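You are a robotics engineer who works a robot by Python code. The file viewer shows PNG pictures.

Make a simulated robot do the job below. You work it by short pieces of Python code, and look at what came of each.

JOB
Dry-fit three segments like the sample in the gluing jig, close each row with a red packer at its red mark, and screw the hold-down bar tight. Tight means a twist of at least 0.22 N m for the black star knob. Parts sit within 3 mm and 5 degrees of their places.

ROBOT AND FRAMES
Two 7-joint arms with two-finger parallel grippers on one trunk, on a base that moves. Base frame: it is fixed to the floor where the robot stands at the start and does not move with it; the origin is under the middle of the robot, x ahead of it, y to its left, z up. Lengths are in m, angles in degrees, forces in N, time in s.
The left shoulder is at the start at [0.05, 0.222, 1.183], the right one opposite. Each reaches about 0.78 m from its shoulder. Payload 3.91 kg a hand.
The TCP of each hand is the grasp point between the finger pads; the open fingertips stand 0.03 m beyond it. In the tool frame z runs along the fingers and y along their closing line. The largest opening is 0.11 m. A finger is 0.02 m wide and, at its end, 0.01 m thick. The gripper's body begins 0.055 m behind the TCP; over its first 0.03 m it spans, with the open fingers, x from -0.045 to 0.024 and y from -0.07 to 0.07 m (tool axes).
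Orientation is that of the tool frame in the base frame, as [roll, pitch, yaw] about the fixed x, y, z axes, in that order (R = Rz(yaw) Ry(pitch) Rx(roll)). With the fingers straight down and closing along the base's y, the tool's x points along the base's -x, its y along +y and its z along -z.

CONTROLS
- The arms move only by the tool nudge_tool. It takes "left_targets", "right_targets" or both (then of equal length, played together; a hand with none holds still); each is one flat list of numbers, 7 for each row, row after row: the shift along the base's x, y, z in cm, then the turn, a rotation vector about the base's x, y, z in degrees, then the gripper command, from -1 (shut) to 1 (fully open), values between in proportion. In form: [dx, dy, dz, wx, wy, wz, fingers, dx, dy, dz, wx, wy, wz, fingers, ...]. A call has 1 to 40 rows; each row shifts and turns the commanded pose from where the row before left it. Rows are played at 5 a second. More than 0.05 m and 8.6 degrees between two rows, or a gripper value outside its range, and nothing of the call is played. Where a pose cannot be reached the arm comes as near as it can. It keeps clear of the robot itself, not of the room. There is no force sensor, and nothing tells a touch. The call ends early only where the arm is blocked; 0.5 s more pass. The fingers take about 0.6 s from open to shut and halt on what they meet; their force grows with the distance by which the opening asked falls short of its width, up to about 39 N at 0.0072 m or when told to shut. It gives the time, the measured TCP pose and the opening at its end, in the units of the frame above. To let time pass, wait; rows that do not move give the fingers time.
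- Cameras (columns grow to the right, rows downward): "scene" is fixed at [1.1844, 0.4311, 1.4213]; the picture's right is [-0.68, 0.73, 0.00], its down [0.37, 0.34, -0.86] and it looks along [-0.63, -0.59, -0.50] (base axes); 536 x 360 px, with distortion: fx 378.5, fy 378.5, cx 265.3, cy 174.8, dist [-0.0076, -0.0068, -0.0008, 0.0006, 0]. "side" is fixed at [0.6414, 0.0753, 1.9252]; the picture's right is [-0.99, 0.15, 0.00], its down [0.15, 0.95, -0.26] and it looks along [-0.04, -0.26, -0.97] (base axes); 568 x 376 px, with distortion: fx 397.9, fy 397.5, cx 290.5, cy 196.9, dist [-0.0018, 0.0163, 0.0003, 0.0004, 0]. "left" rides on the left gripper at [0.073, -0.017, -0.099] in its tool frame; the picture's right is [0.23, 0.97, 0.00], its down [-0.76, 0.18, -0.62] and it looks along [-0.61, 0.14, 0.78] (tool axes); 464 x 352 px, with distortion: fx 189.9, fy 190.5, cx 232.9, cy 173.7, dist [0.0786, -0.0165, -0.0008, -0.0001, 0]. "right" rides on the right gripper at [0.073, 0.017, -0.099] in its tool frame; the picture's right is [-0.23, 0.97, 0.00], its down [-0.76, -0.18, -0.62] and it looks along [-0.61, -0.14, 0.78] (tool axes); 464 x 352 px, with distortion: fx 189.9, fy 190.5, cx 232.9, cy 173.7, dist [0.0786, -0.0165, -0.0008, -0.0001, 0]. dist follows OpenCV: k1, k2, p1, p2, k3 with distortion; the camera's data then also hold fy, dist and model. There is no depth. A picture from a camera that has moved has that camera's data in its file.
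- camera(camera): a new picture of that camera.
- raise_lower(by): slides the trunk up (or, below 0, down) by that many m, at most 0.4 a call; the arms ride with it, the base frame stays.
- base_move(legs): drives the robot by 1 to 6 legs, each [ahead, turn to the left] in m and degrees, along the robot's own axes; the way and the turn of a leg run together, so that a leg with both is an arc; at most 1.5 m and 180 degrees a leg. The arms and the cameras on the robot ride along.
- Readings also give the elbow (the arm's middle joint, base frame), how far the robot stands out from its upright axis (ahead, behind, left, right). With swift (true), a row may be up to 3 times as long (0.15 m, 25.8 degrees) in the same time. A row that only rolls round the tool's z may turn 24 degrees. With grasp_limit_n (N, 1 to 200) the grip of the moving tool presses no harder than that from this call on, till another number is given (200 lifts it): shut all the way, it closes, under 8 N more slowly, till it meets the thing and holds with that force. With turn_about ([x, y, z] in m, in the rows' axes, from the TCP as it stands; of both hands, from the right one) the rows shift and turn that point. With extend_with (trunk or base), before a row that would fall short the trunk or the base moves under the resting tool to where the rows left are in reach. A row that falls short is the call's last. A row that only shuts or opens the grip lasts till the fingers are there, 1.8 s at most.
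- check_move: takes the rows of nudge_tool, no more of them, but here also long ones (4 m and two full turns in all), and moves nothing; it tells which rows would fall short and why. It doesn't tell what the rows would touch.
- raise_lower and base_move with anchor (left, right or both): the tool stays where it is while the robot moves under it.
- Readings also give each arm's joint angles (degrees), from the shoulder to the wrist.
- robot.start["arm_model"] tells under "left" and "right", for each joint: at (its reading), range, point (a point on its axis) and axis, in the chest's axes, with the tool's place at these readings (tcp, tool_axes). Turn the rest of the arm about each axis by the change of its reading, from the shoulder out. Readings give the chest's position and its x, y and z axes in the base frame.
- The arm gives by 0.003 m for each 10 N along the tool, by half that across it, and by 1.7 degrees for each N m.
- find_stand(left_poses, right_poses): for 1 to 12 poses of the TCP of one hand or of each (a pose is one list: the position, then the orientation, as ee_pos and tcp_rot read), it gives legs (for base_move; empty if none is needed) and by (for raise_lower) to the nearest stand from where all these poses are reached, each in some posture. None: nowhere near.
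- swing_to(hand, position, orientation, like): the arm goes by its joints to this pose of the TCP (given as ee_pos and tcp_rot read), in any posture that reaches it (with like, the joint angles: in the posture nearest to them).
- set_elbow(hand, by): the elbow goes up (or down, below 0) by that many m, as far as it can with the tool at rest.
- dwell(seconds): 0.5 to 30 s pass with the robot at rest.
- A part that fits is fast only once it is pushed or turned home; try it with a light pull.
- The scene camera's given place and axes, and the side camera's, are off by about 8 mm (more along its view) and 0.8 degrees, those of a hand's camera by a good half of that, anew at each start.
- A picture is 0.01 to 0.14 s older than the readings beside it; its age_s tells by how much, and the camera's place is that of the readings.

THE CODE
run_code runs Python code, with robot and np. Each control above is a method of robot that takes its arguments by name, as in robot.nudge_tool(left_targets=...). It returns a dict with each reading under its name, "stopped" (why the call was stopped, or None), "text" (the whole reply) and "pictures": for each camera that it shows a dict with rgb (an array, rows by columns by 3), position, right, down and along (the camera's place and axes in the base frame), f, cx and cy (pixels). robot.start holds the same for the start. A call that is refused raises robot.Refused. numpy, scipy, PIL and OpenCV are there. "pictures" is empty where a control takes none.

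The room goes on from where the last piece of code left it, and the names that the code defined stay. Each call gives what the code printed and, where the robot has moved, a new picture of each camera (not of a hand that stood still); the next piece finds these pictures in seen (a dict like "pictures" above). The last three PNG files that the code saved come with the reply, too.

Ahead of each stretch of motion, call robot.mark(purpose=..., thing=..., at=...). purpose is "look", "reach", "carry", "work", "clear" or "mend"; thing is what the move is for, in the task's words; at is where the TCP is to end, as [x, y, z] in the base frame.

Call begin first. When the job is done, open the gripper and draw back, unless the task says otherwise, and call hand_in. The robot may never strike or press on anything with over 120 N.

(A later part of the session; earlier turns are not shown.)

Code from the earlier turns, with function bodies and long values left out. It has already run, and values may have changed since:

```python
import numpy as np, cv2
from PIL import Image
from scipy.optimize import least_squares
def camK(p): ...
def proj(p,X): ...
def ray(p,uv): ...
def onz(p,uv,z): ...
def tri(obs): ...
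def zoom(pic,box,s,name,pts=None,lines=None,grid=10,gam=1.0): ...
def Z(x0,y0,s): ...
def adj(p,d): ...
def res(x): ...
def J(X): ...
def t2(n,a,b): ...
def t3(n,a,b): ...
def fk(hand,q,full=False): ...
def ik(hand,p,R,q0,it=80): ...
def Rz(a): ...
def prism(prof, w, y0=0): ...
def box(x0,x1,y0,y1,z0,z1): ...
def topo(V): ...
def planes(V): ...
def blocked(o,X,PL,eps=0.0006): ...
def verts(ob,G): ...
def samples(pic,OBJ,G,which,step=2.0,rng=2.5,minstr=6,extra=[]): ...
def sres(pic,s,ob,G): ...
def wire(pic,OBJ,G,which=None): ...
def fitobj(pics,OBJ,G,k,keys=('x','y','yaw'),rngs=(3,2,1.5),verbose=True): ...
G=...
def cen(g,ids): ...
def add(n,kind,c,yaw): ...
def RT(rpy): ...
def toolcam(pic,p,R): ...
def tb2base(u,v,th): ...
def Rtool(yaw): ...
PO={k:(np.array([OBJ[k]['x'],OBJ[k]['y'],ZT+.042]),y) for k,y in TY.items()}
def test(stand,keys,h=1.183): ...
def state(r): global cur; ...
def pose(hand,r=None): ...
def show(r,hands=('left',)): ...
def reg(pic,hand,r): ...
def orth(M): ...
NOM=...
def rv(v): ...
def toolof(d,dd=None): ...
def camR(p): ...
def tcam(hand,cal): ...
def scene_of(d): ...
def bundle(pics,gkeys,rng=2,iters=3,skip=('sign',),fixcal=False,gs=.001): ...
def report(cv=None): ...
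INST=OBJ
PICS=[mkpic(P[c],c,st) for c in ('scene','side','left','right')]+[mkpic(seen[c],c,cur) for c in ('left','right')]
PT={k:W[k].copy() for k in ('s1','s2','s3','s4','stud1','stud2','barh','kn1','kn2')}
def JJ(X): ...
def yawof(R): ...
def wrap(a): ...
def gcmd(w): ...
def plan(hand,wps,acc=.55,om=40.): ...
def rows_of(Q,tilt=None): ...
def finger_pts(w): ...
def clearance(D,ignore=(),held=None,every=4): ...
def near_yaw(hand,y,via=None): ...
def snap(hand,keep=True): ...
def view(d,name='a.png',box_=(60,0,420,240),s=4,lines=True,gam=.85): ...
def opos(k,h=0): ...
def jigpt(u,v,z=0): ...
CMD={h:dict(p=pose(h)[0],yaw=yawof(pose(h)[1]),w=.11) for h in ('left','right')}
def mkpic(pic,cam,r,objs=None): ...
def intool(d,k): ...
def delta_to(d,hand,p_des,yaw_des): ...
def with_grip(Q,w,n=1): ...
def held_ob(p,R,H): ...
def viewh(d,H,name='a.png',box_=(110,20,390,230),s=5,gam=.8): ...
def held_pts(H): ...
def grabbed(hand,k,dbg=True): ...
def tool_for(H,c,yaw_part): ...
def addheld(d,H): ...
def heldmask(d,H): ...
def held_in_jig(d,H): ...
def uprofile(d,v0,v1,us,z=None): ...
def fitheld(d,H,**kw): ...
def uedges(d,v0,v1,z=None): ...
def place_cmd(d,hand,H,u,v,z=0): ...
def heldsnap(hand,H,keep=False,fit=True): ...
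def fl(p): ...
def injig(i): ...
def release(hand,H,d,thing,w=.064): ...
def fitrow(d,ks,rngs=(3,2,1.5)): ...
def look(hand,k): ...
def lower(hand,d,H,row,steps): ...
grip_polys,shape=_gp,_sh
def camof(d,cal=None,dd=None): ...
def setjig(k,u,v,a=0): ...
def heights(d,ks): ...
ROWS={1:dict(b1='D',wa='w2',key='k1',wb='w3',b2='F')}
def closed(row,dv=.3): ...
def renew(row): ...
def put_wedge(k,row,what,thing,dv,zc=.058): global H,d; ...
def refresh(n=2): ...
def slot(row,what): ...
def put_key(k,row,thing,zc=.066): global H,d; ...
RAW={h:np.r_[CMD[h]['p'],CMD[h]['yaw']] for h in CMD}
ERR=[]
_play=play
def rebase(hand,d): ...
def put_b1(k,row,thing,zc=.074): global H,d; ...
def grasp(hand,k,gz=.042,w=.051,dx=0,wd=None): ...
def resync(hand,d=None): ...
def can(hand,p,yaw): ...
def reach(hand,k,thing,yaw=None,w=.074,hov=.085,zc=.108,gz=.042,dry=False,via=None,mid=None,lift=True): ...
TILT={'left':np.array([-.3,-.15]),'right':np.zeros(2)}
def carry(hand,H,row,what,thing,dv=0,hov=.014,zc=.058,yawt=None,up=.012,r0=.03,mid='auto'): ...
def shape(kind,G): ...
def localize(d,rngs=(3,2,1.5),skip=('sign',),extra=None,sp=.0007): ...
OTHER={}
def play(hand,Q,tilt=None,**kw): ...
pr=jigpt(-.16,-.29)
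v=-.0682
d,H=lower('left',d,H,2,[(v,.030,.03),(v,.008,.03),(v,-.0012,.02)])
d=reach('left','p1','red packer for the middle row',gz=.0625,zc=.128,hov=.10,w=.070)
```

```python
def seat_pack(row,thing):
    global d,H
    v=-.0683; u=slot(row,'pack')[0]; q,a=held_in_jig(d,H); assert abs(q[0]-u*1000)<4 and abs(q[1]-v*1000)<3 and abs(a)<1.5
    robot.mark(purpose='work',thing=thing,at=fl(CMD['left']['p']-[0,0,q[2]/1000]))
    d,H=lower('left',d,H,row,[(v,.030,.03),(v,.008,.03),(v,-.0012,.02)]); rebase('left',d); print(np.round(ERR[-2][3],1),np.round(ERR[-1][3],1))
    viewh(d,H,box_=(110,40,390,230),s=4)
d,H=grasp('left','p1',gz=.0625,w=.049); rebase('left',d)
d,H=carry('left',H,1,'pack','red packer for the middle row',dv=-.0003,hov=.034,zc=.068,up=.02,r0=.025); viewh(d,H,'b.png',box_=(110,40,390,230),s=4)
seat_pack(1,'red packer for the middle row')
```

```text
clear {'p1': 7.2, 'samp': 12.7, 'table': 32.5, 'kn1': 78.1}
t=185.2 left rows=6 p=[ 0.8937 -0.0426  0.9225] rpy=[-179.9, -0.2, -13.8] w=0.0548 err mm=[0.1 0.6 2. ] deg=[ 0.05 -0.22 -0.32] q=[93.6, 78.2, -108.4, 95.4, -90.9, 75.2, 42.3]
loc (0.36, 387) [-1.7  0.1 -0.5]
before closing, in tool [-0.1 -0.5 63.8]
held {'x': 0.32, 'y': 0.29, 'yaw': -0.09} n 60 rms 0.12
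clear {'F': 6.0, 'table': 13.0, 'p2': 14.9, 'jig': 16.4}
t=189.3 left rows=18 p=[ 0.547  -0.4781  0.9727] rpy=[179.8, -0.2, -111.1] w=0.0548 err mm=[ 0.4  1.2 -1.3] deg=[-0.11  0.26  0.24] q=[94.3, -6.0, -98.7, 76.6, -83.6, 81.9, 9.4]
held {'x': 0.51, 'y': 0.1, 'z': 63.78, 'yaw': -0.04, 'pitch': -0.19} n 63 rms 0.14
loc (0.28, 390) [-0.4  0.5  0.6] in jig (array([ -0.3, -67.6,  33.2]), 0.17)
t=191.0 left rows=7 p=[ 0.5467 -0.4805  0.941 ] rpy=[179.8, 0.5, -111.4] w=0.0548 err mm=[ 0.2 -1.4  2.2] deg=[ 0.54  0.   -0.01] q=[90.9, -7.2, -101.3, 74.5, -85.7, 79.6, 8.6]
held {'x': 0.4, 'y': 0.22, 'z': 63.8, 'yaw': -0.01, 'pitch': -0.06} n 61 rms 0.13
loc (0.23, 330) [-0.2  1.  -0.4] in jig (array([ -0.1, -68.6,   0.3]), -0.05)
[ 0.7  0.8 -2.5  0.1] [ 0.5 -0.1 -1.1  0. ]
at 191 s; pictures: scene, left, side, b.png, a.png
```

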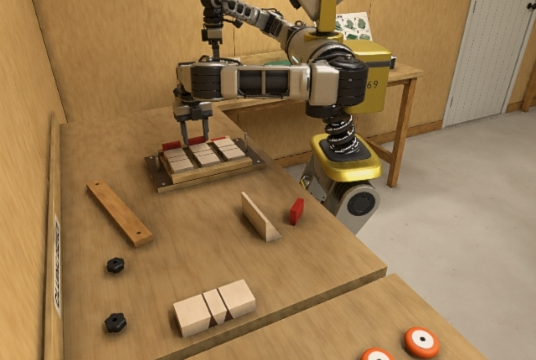

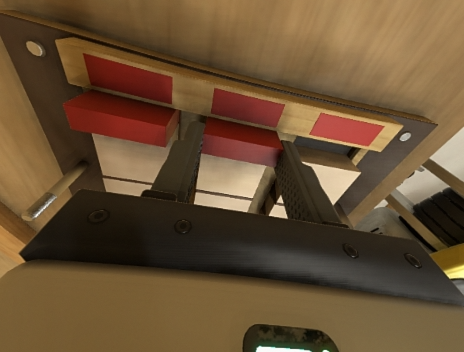

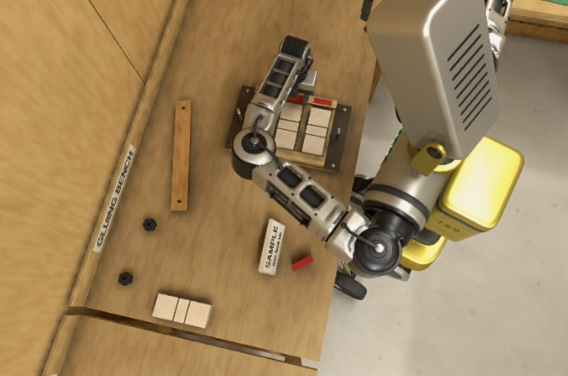

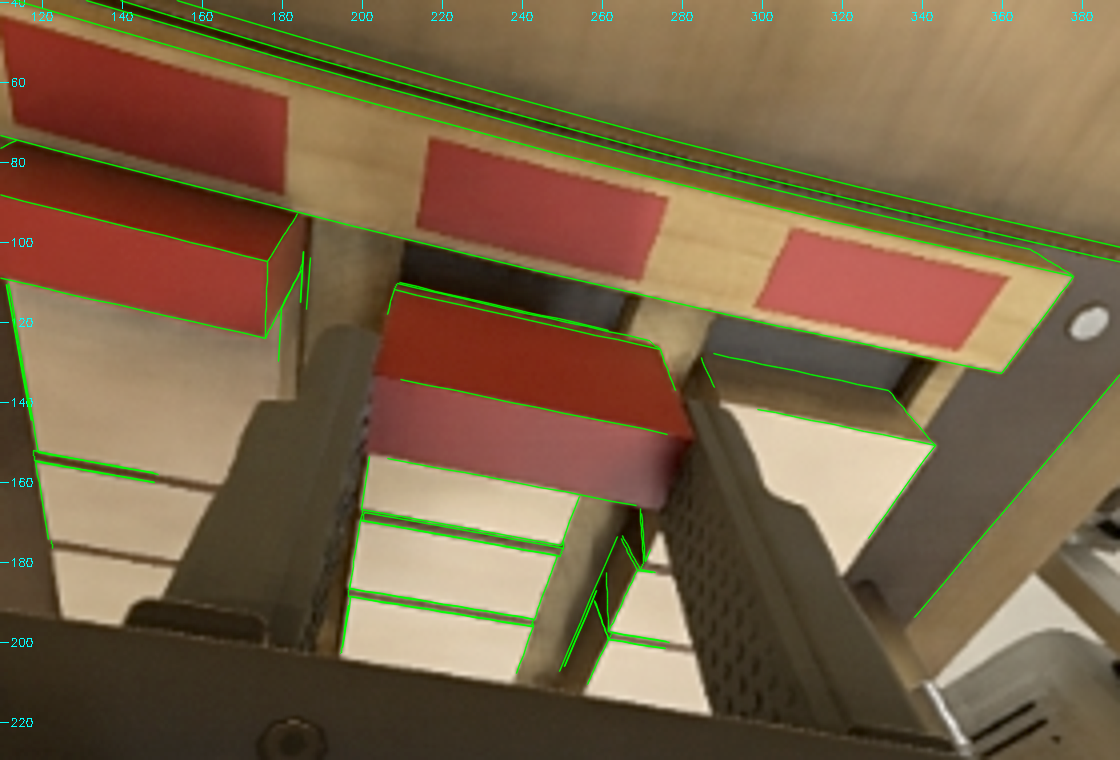

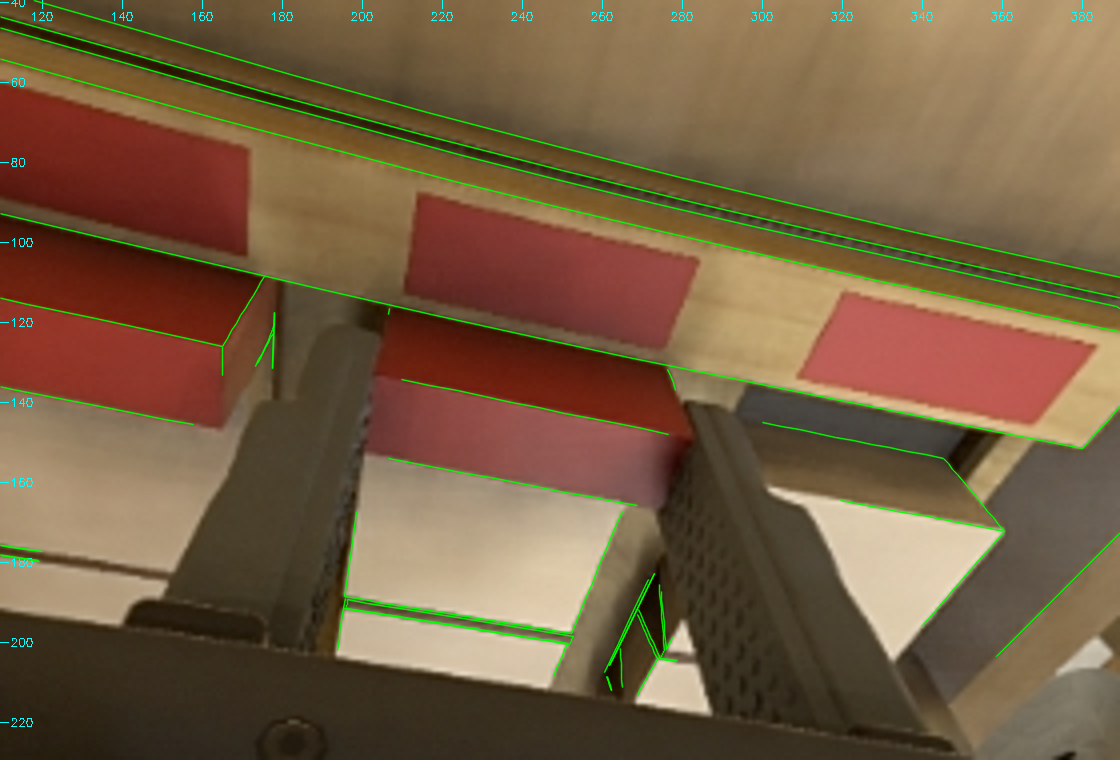

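```python
ROWS[1]['pack']='p1'
d=release('left',H,d,'red packer for the middle row'); rebase('left',d)
p0=CMD['left']['p']; pe=jigpt(0,-.03,.14)
Q,Dn=plan('left',[dict(p=p0+[0,0,.024],v=.12),dict(p=[p0[0],p0[1],pe[2]],r=.025),dict(p=pe,w=.070)]); print(clearance(Dn[Dn[:,2]>p0[2]+.02]))
robot.mark(purpose='clear',thing='red packer for the middle row',at=fl(pe)); play('left',Q)
d=snap('left'); print(localize(d)); viewh(d,None,'b.png',box_=(60,0,400,230),s=4)
bx,by,bh=cur['robot x, y, heading']; TURN=29
pe2=np.array([bx,by,0])+Rz(TURN)@(pe-[bx,by,0]); print(JJ(pe2), JJ(np.array([bx,by,0])+Rz(TURN)@(CMD['right']['p']-[bx,by,0])))
PO['p3']=(opos('p3',.0625),-71); test((bx,by,bh+TURN),['p3'])
```

```text
t=191.6 left rows=1 p=[ 0.5464 -0.4795  0.9403] rpy=[-179.8, 0.1, -111.4] w=0.064 err mm=[0.1 0.4 0. ] deg=[ 0.02 -0.22  0.06] q=[91.1, -7.3, -101.5, 75.0, -86.2, 79.2, 9.2]
loc (0.27, 359)
   p1 ([-0.0, -68.5], 0.1)
{'p1': 9.9, 'p2': 10.0, 'F': 26.8, 'E': 26.8}
t=193.1 left rows=5 p=[ 0.561  -0.4441  0.9983] rpy=[-179.8, -0.1, -111.5] w=0.07 err mm=[ 0.8 -0.2  0.3] deg=[-0.17 -0.15  0.01] q=[97.1, 1.4, -97.7, 86.8, -82.5, 82.8, 11.8]
(0.32, 498)
[ 46.4 164.  140. ] [  32.5 -140.9  255. ]
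p3  [ 0.27  0.16 -0.26] e=0.0 [  80   53  -99  139 -106   84   26]  [ 0.27  0.16 -0.19] e=0.0 [ 97  53 -98 142 -89  85  27]
at 193 s; pictures: scene, left, side, b.png
```

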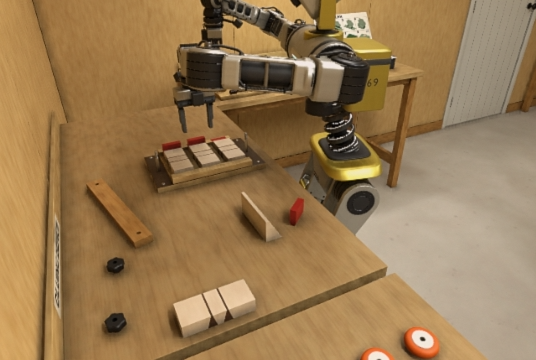

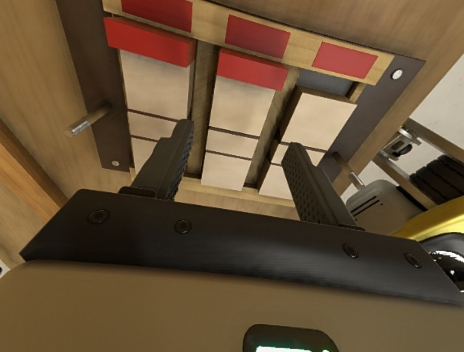

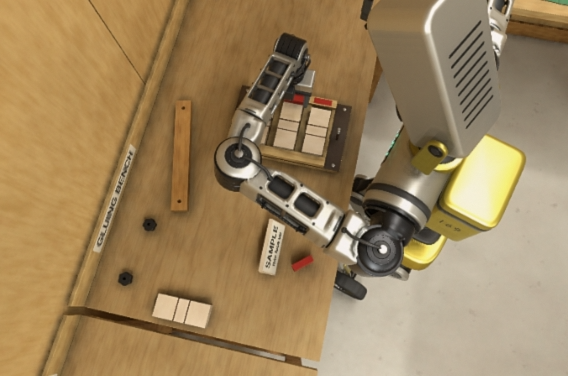

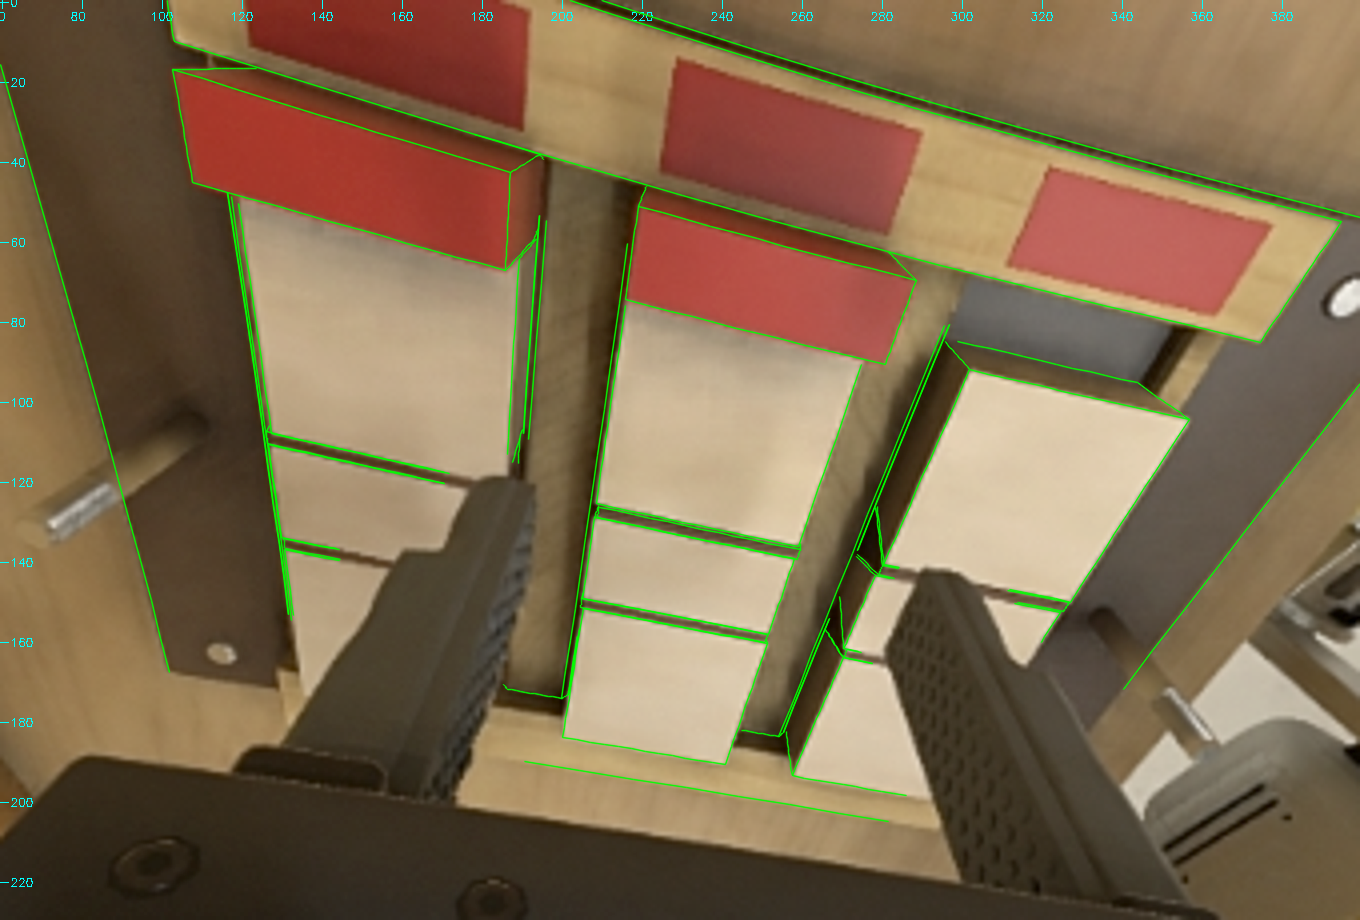

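```python
TURN=32; BH0=bh
robot.mark(purpose='reach',thing='red packer for the near row',at=fl(opos('p3',.0625)))
r=state(robot.base_move(legs=[[0,TURN]])); show(r,('left','right'))
d=snap('left'); print(localize(d,sp=.0015),d['d'][:3]*1000); resync('left',d); resync('right')
dR=snap('right')
d=reach('left','p3','red packer for the near row',gz=.0625,zc=.118,hov=.10,w=.070,lift=False); viewh(d,None,box_=(20,0,460,240),s=3)
```

```text
t 195.2 stopped None base [0.298, -0.1412, -7.2] chest [0.2986, -0.1413, 1.1865]
left [0.682, -0.2623, 0.9984] [-179.9, 0.0, -79.7] w 0.07 q [97.1, 1.4, -97.7, 86.7, -82.5, 82.9, 11.7]
right [0.5698, -0.5465, 1.1126] [-180.0, 0.0, 173.0] w 0.1099 q [97.4, 85.3, -73.4, 120.2, -76.8, 110.2, -142.7]
(0.22, 386) [-1.0933  0.7174  0.5694]
clear {'p3': 25.1, 'sign': 36.8, 'table': 70.0, 'jig': 72.2}
t=197.3 left rows=9 p=[ 0.5982 -0.0253  0.9586] rpy=[179.8, 0.0, -70.8] w=0.07 err mm=[1.1 1.3 0.6] deg=[-0.07  0.19  0.05] q=[97.8, 48.5, -107.7, 138.5, -95.4, 78.2, 25.9]
loc (0.11, 72) [ 0.1  0.  -0.4]
p3 shift mm 0.0 0.0 deg 0.01 n 102 rms 0.1
at 197 s; pictures: scene, right, left, side, a.png
```

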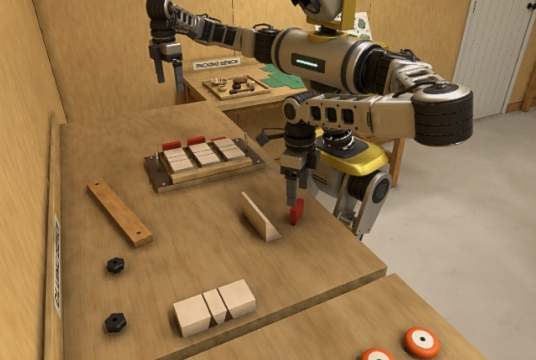

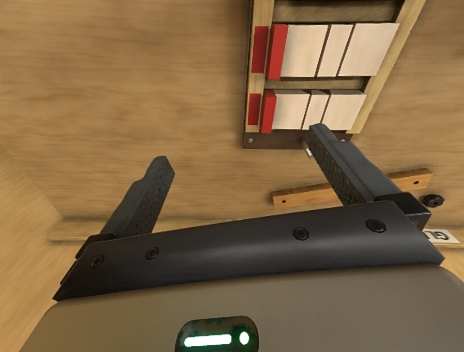

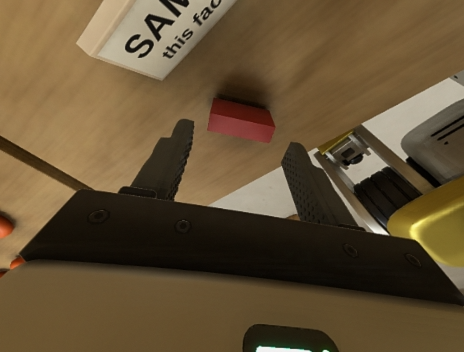

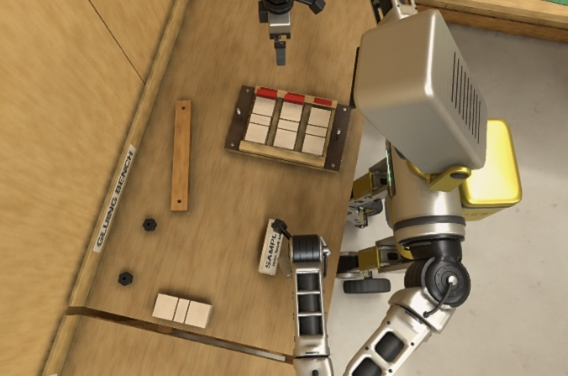

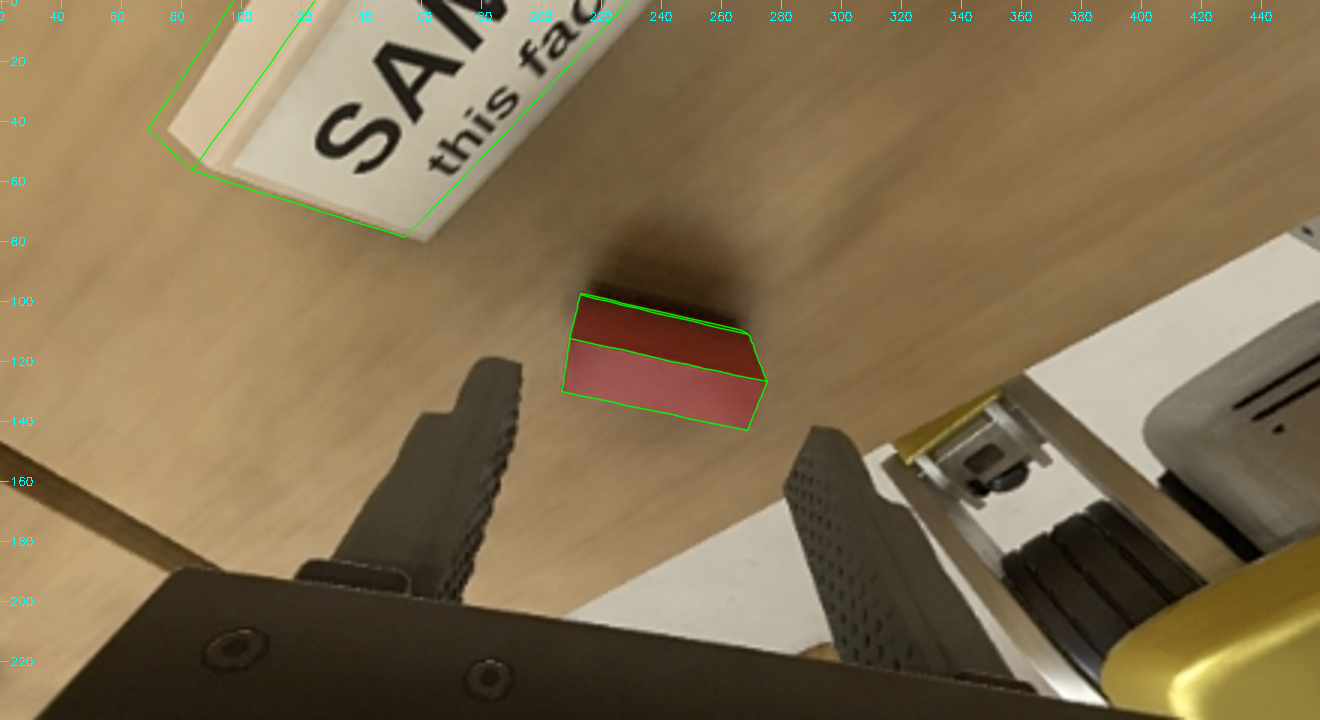

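```python
d,H=grasp('left','p3',gz=.0625,w=.049); rebase('left',d)
p0=CMD['left']['p']; pe=p0+Rz(INST['jig']['yaw'])@[.0,-.11,0]; pe[2]=G['zt']+H['z']+.075
Q,Dn=plan('left',[dict(p=p0+[0,0,.012],v=.1),dict(p=[p0[0],p0[1],pe[2]-.015],r=.03,v=.16),dict(p=pe)]); print(clearance(Dn[Dn[:,2]>p0[2]+.012],held=(held_pts(H),.056)))
print(robot.check_move(left_targets=fl(rows_of(Q).ravel()))['text'])
bx,by,bh=cur['robot x, y, heading']; TB=-31.6
arc=np.array([np.r_[np.array([bx,by,0])+Rz(a)@(pe-[bx,by,0]),CMD['left']['yaw']+a,.056] for a in np.linspace(0,TB,32)]); cl=clearance(arc,held=(held_pts(H),.056),every=1); print(cl,JJ(arc[-1,:3]))
assert min(cl.values())>10
robot.mark(purpose='carry',thing='red packer for the near row',at=fl(jigpt(-.08,-.0683,G['jh']+H['z'])))
play('left',Q)
r=state(robot.base_move(legs=[[0,TB]])); show(r,('left','right'))
d=snap('left',keep=False); H=fitheld(d,H); addheld(d,H); print(localize(d,sp=.0015),d['d'][:3]*1000); resync('left',d); resync('right'); viewh(d,H,box_=(20,0,460,240),s=3)
```

```text
clear {'p3': 7.2, 'table': 32.5, 'sign': 39.7, 'samp': 135.0}
t=199.2 left rows=6 p=[ 0.5959 -0.025   0.9208] rpy=[179.8, 0.0, -70.8] w=0.0548 err mm=[-1.2  1.6  0.3] deg=[-0.07  0.19  0.04] q=[92.1, 47.3, -111.4, 136.9, -103.7, 75.4, 27.3]
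loc None [0. 0. 0.]
before closing, in tool [ 0.8 -0.9 62.7]
held {'x': -0.28, 'y': 0.43, 'yaw': 180.16} n 60 rms 0.13
{'table': 13.1, 'sign': 46.4, 'jig': 123.5, 'samp': 137.1}
every row is in reach
{'B': 36.3, 'jig': 39.2, 'D': 43.8, 'sign': 60.4} [-98.4 123.  137.7]
t=200.9 left rows=7 p=[ 0.5543 -0.1282  0.9947] rpy=[179.8, 0.1, -70.8] w=0.0548 err mm=[-1.7  0.2 -1.1] deg=[0.03 0.22 0.02] q=[100.1, 22.5, -98.4, 133.3, -86.2, 80.3, 45.9]
t 202.9 stopped None base [0.3012, -0.1393, -38.4] chest [0.3003, -0.1406, 1.186]
left [0.5264, -0.2628, 0.9956] [179.9, -0.1, -102.2] w 0.0548 q [100.0, 22.6, -98.4, 133.2, -86.3, 80.3, 45.8]
right [0.321, -0.6282, 1.1124] [179.9, 0.1, 141.6] w 0.1099 q [97.5, 85.3, -73.2, 120.0, -76.7, 110.4, -142.7]
held {'x': 0.15, 'y': 0.21, 'z': 62.16, 'yaw': 180.21, 'pitch': -0.04} n 62 rms 0.14
(0.33, 135) [-0.6803 -0.4576 -0.1251]
at 203 s; pictures: scene, right, left, side, a.png
```

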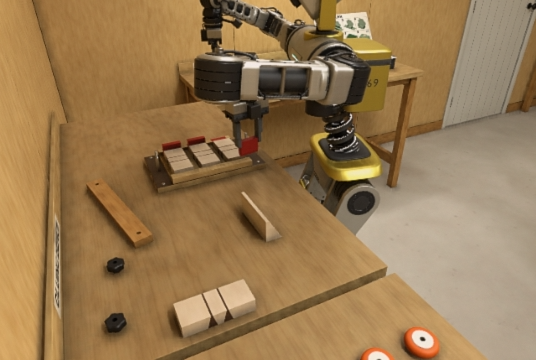

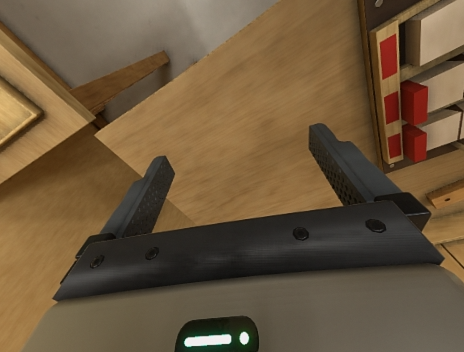

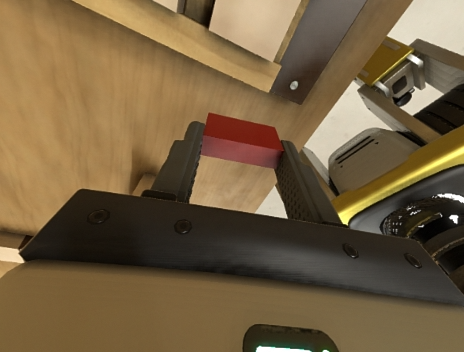

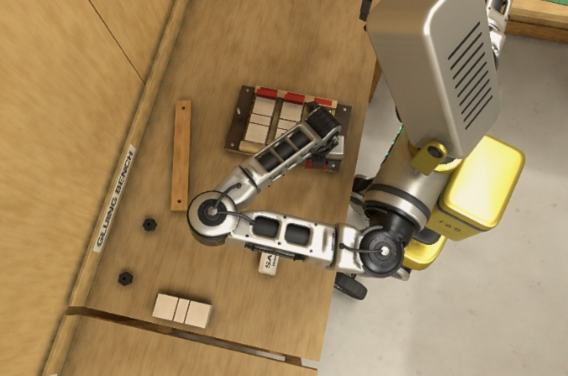

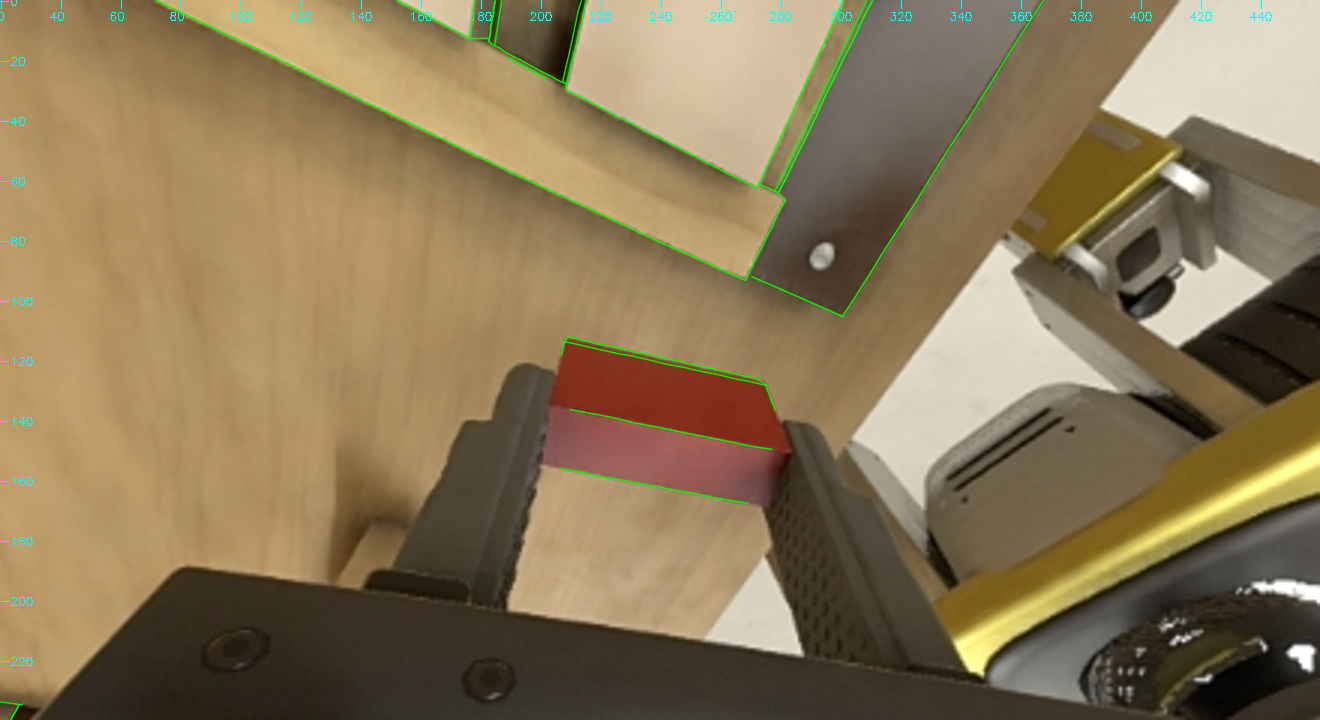

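```python
hand='left'; u,v=slot(0,'pack')
pt,yt=tool_for(H,jigpt(u,-.0683,G['jh']),INST['jig']['yaw']-90+180); yt=near_yaw(hand,yt)
Q,Dn=plan(hand,[dict(p=[pt[0],pt[1],pt[2]+.05],yaw=yt,r=.025),dict(p=pt+[0,0,.034],v=.12)])
cl=clearance(Dn,held=(held_pts(H),.056),every=2); print(cl); assert min(cl.values())>4
chk=robot.check_move(left_targets=fl(rows_of(Q).ravel()))['text']; assert 'every row is in reach' in chk,chk
play(hand,Q); d,H=heldsnap(hand,H,keep=True); rebase(hand,d); viewh(d,H,'b.png',box_=(110,40,390,230),s=4)
seat_pack(0,'red packer for the near row')
```

```text
{'E': 6.0, 'stud2': 14.3, 'jig': 16.4, 'p1': 21.3}
t=205.0 left rows=8 p=[ 0.4718 -0.4482  0.9731] rpy=[-179.8, -0.2, -111.7] w=0.0548 err mm=[-0.3  2.1  0.7] deg=[-0.26 -0.11 -0.06] q=[94.1, -10.2, -98.0, 87.0, -85.8, 81.5, 23.3]
held {'x': 0.12, 'y': 0.13, 'z': 62.22, 'yaw': 180.23, 'pitch': -0.01} n 62 rms 0.11
loc (0.3, 337) [ 0.3 -0.6  0.2] in jig (array([-79.7, -68.3,  34.1]), -0.15)
t=206.8 left rows=8 p=[ 0.4711 -0.4494  0.9377] rpy=[-179.8, -0.2, -111.8] w=0.0548 err mm=[-0.9  0.9  0.4] deg=[-0.26 -0.11 -0.15] q=[90.7, -10.8, -101.5, 86.1, -88.7, 78.5, 23.4]
held {'x': -0.01, 'y': 0.29, 'z': 62.07, 'yaw': 180.13, 'pitch': 0.24} n 60 rms 0.13
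loc (0.26, 248) [-0.2  0.3  0.4] in jig (array([-80.4, -67.8,  -0.3]), -0.26)
[-0.1  0.1  0.2 -0.2] [-0.5  0.7  0.9 -0.3]
at 207 s; pictures: scene, left, side, b.png, a.png
```

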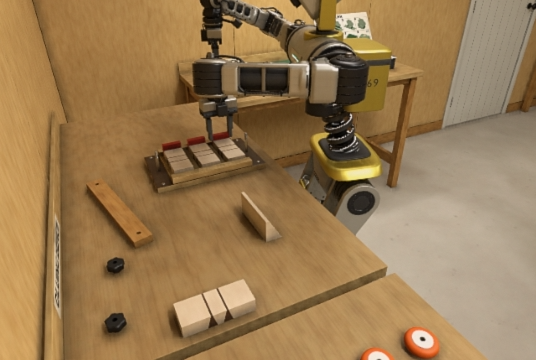

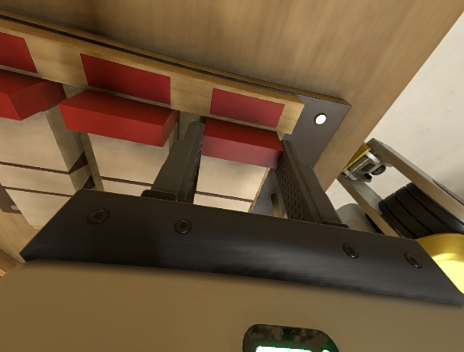

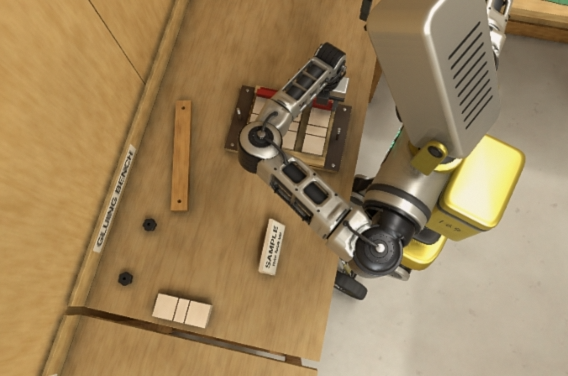

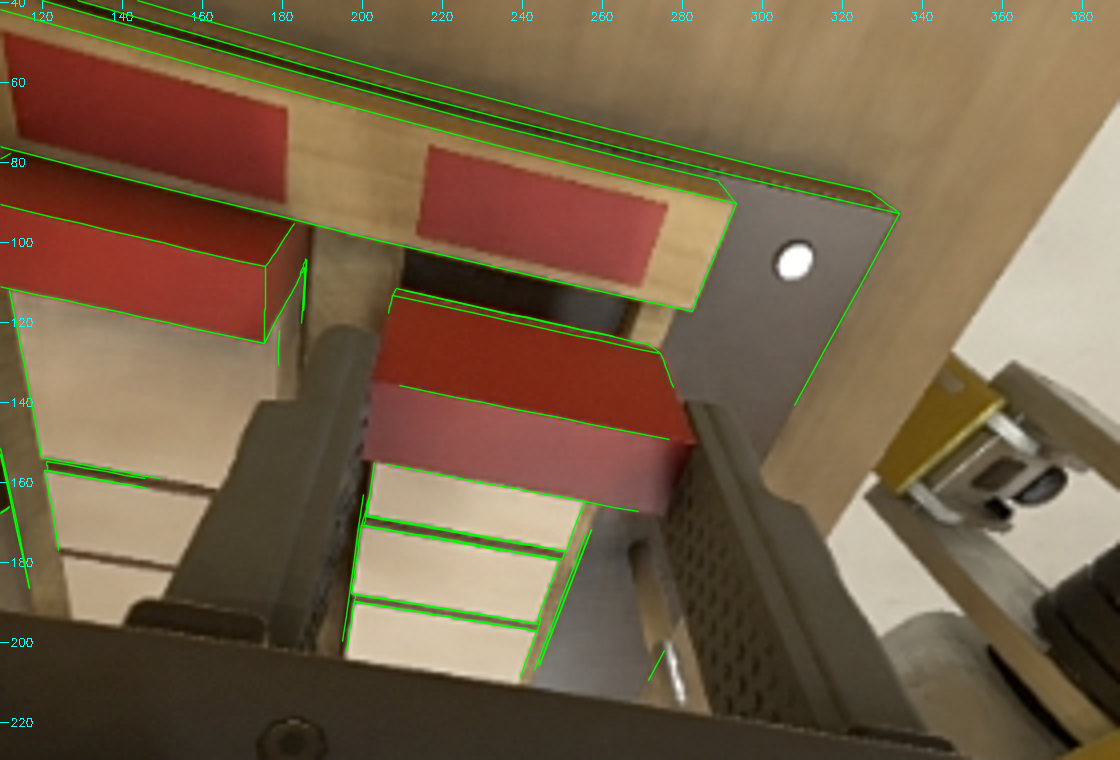

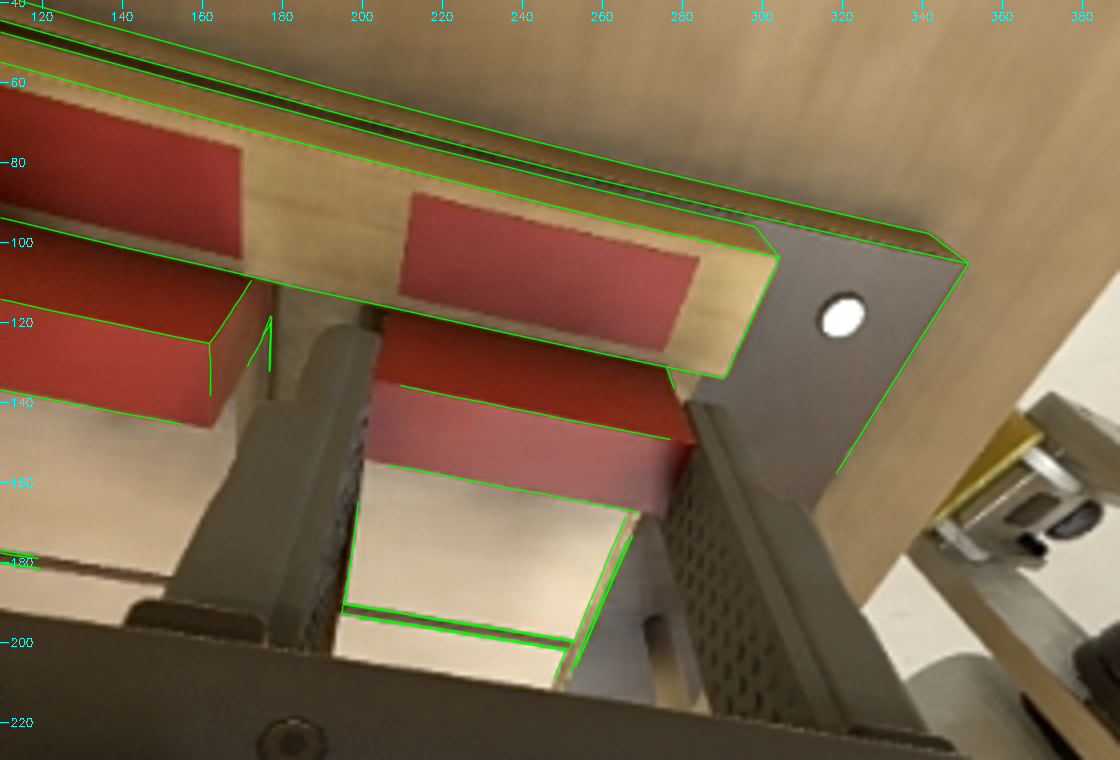

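```python
ROWS[0]['pack']='p3'
d=release('left',H,d,'red packer for the near row'); rebase('left',d)
refresh(2); rebase('left',d)
def circ(c,r,n=40): a=np.linspace(0,2*np.pi,n+1); return np.c_[c[0]+r*np.cos(a),c[1]+r*np.sin(a),np.full(n+1,c[2])]
def cyl_lines(cam,X,r,z0,z1):
    dv=X[:2]-cam['position'][:2]; L=np.linalg.norm(dv); dv/=L; n=np.array([-dv[1],dv[0]]); s_=r/L; out=[]
    for sg in (-1,1):
        q=X[:2]+r*(sg*n*np.sqrt(1-s_*s_)-dv*s_); out.append(np.array([[*q,z] for z in np.linspace(z0,z1,12)]))
    return out
def visible(dd,X):
    c=camof(dd); Y=(X-c['position'])@camR(c)
    if Y[2]<.02 or abs(Y[0])>1.15*Y[2] or abs(Y[1])>.87*Y[2]: return False
    uv=proj(c,X)[0]
    if dd.get('mask') is not None and dd['mask'][int(np.clip(uv[1],0,351)),int(np.clip(uv[0],0,463))]: return False
    return not blocked(c['position'],X[None],[planes(V) for V in grip_polys(c)])[0]
tiles=[];TOPS=[]
for k in ('stud1','stud2'):
    for j,dd in enumerate(PICS):
        if dd['cam']!='left' or not visible(dd,PT[k]): continue
        c=camof(dd); dist=np.linalg.norm(c['position']-PT[k])
        if dist>.2: continue
        uv=proj(c,PT[k])[0]; x0,y0=int(uv[0])-14,int(uv[1])-14
        if x0<0 or y0<0 or x0+28>464: continue
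        t=zoom(c,(x0,y0,x0+28,y0+28),10,None,grid=0,gam=.7,pts=[uv]); cv2.putText(t,f'{len(TOPS)} {k} {dist:.3f}',(3,14),0,.5,(255,255,0),1); tiles.append(t); TOPS.append((k,j,x0,y0))
print(len(tiles),{k:JJ(PT[k]).tolist() for k in PT})
tiles=tiles[:20]
while len(tiles)%5: tiles.append(np.zeros_like(tiles[0]))
Image.fromarray(np.vstack([np.hstack(tiles[i:i+5]) for i in range(0,len(tiles),5)])).save('a.png')
```

```text
t=207.5 left rows=1 p=[ 0.4709 -0.4492  0.9373] rpy=[-179.8, -0.2, -111.8] w=0.0641 err mm=[-0.6  0.5 -0.7] deg=[-0.26 -0.11  0.01] q=[90.7, -10.8, -101.5, 86.2, -88.8, 78.4, 23.5]
loc (0.35, 255)
   p3 ([-80.2, -68.1], -0.4)
rms 0.254 34658
rms 0.251 34801
{'zt': 857.79, 'w': 55.76, 'L': 51.69, 'K': 25.75, 'pt': 15.71, 'ph': 44.93, 'jh': 18.19, 'jl': 153.4, 'jfh': 17.66, 'jp': 79.92, 'bh': 19.6} [-3.39 -3.75  4.84] [-0.02 -0.44  0.25]
1 {'b1': ([-0.5, 50.4], 0.0), 'wa': ([0.4, 22.9], 0.1), 'key': ([0.2, 8.4], 0.1), 'wb': ([-0.5, -6.0], 0.0), 'b2': ([0.5, -34.2], 0.1), 'pack': ([0.1, -68.4], 0.1)}
0 {'b1': ([-80.4, 50.3], 0.0), 'wa': ([-80.1, 22.9], 0.0), 'key': ([-79.3, 8.4], -0.1), 'wb': ([-81.0, -6.3], 0.2), 'b2': ([-80.2, -34.1], -0.1), 'pack': ([-80.3, -68.1], -0.3)}
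2 {'b1': ([80.4, 50.4], -0.1), 'wa': ([80.6, 22.9], -0.2), 'key': ([80.5, 8.4], -0.1), 'wb': ([80.3, -6.0], -0.1), 'b2': ([79.6, -33.4], -0.2), 'pack': ([79.3, -68.0], -0.2)}
11 {'s1': [144.1, -87.3, 19.5], 's2': [144.7, 88.3, 19.6], 's3': [-145.0, -88.0, 18.9], 's4': [-144.9, 88.2, 19.5], 'stud1': [139.0, 8.8, 84.4], 'stud2': [-139.5, 8.6, 82.4], 'barh': [243.2, 279.4, 19.8], 'kn1': [304.0, 358.1, 21.5], 'kn2': [321.4, 507.6, 21.1]}
at 208 s; pictures: scene, left, side, a.png
```

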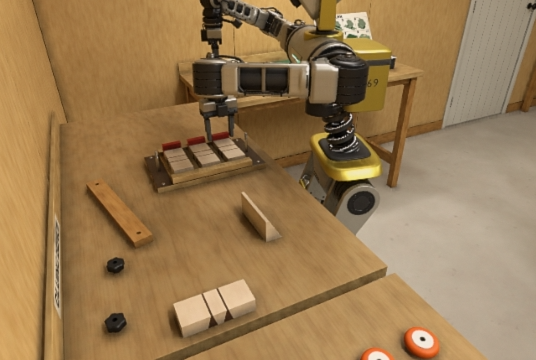

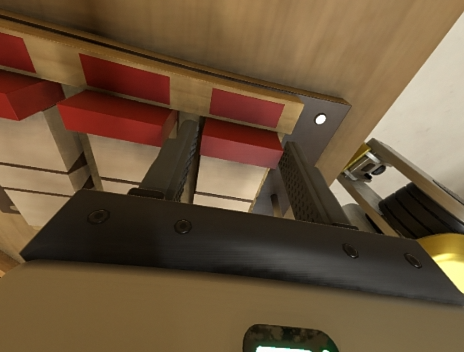

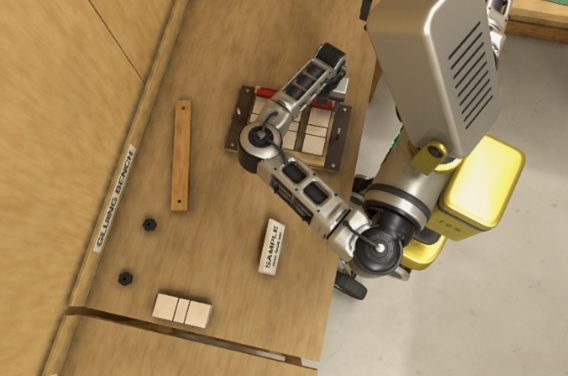

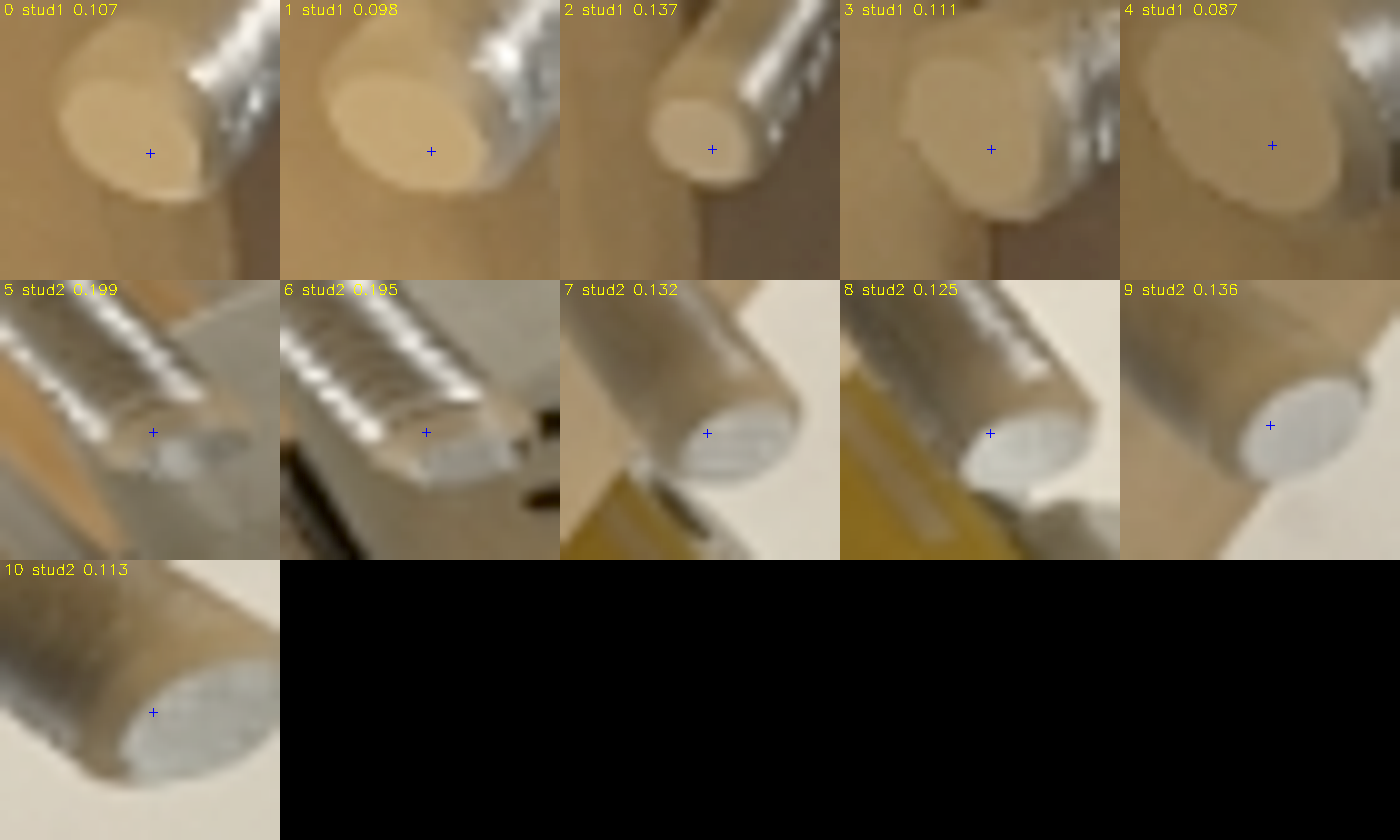

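```python
cc=[(130,140),(127,134),(139,141),(132,137),(123,120),(195,176),(184,178),(177,162),(187,172),(182,148),(212,162)]
for k in ('stud1','stud2'):
    obs=[(camof(PICS[j]),Z(x0,y0,10)(*c_)) for (kk,j,x0,y0),c_ in zip(TOPS,cc) if kk==k]
    obs+=[(camof(dd),dd['pts'][k]) for dd in PICS if k in dd.get('pts',{}) and dd['cam'] in('left','right')]
    X,e=tri(obs); print(k,JJ(X),[x.tolist() for x in e])
    def f(x): return np.concatenate([proj(c,x)[0]-uv for c,uv in obs])
    r_=least_squares(f,X,loss='soft_l1',f_scale=.5,x_scale=1e-3); print(JJ(r_.x),np.round(r_.fun,1)); PT[k]=r_.x
for dd in PICS:
    for k in ('stud1','stud2'): dd.get('pts',{}).pop(k,None)
for (k,j,x0,y0),c_ in zip(TOPS,cc): PICS[j].setdefault('pts',{})[k]=Z(x0,y0,10)(*c_)
b=INST['bar']; print(b,G['bl'],G['bw'],G['bh'])
def barpt(x,y,z=None): return np.array([b['x'],b['y'],G['zt']])+Rz(b['yaw'])@[x,y,G['bh'] if z is None else z]
print('barh in bar frame',Rz(b['yaw']).T@(PT['barh']-barpt(0,0,0))*1000)
tiles=[];HOL=[]
for sg in (1,-1):
    X=barpt(0,sg*.1395); L=[]
    for j,dd in enumerate(PICS):
        if dd['cam'] in NOM and not visible(dd,X): continue
        c=camof(dd); L.append((np.linalg.norm(c['position']-X)/c['f'],j))
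    for mmpx,j in sorted(L)[:5]:
        c=camof(PICS[j]); uv=proj(c,X)[0]; x0,y0=int(uv[0])-10,int(uv[1])-10
        t=zoom(c,(x0,y0,x0+20,y0+20),14,None,grid=0,gam=.8,lines=[proj(c,circ(X,.005))]); cv2.putText(t,f'{len(HOL)} {sg} {PICS[j]["cam"]} {mmpx*1000:.1f}',(3,14),0,.5,(255,255,0),1); tiles.append(t); HOL.append((sg,j,x0,y0))
    while len(tiles)%5: tiles.append(np.zeros_like(tiles[0]))
Image.fromarray(np.vstack([np.hstack(tiles[i:i+5]) for i in range(0,len(tiles),5)])).save('a.png')
tiles=[]
for n in (0,2,8,9):
    k,j,x0,y0=TOPS[n]; c=camof(PICS[j]); X=PT[k]; uv=proj(c,X-[0,0,.025])[0]; x0,y0=int(uv[0])-40,int(uv[1])-40
    tiles.append(zoom(c,(x0,y0,x0+80,y0+80),7,None,grid=0,gam=.7,lines=[proj(c,l) for l in cyl_lines(c,X,.004,G['zt']+G['jh'],X[2]-.001)]+[proj(c,circ(X,.0032))]))
Image.fromarray(np.vstack([np.hstack(tiles[:2]),np.hstack(tiles[2:])])).save('b.png')
```

```text
stud1 [139.9   8.4  84.2] [[0.0, -0.0], [0.1, 0.2], [-0.1, -0.2], [-0.1, -0.3], [0.1, 0.5]]
[139.9   8.3  84.3] [-0.  -0.1  0.1  0.2 -0.1 -0.2 -0.1 -0.5  0.   0.3]
stud2 [-140.4    8.3   83.8] [[-0.9, -0.6], [-0.2, -0.5], [-0.2, 0.5], [-0.5, -0.1], [-0.1, 0.6], [-1.2, 0.5], [-1.2, -0.4], [0.4, -0.0]]
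[-140.1    7.9   84.2] [-0.2 -0.5  0.6 -0.2  0.1  0.4 -0.1 -0.1  0.3  0.2 -0.4  0.1 -1.4 -0.1  0.3  0.4]
{'kind': 'bar', 'x': 0.8832199825357134, 'y': -0.37846362866438177, 'yaw': -7.0745280261513805} 0.3199179832933983 0.04384302979567766 0.019599267556580913
barh in bar frame [ -0.0835 134.7794  19.7777]
at 208 s; pictures: a.png, b.png
```

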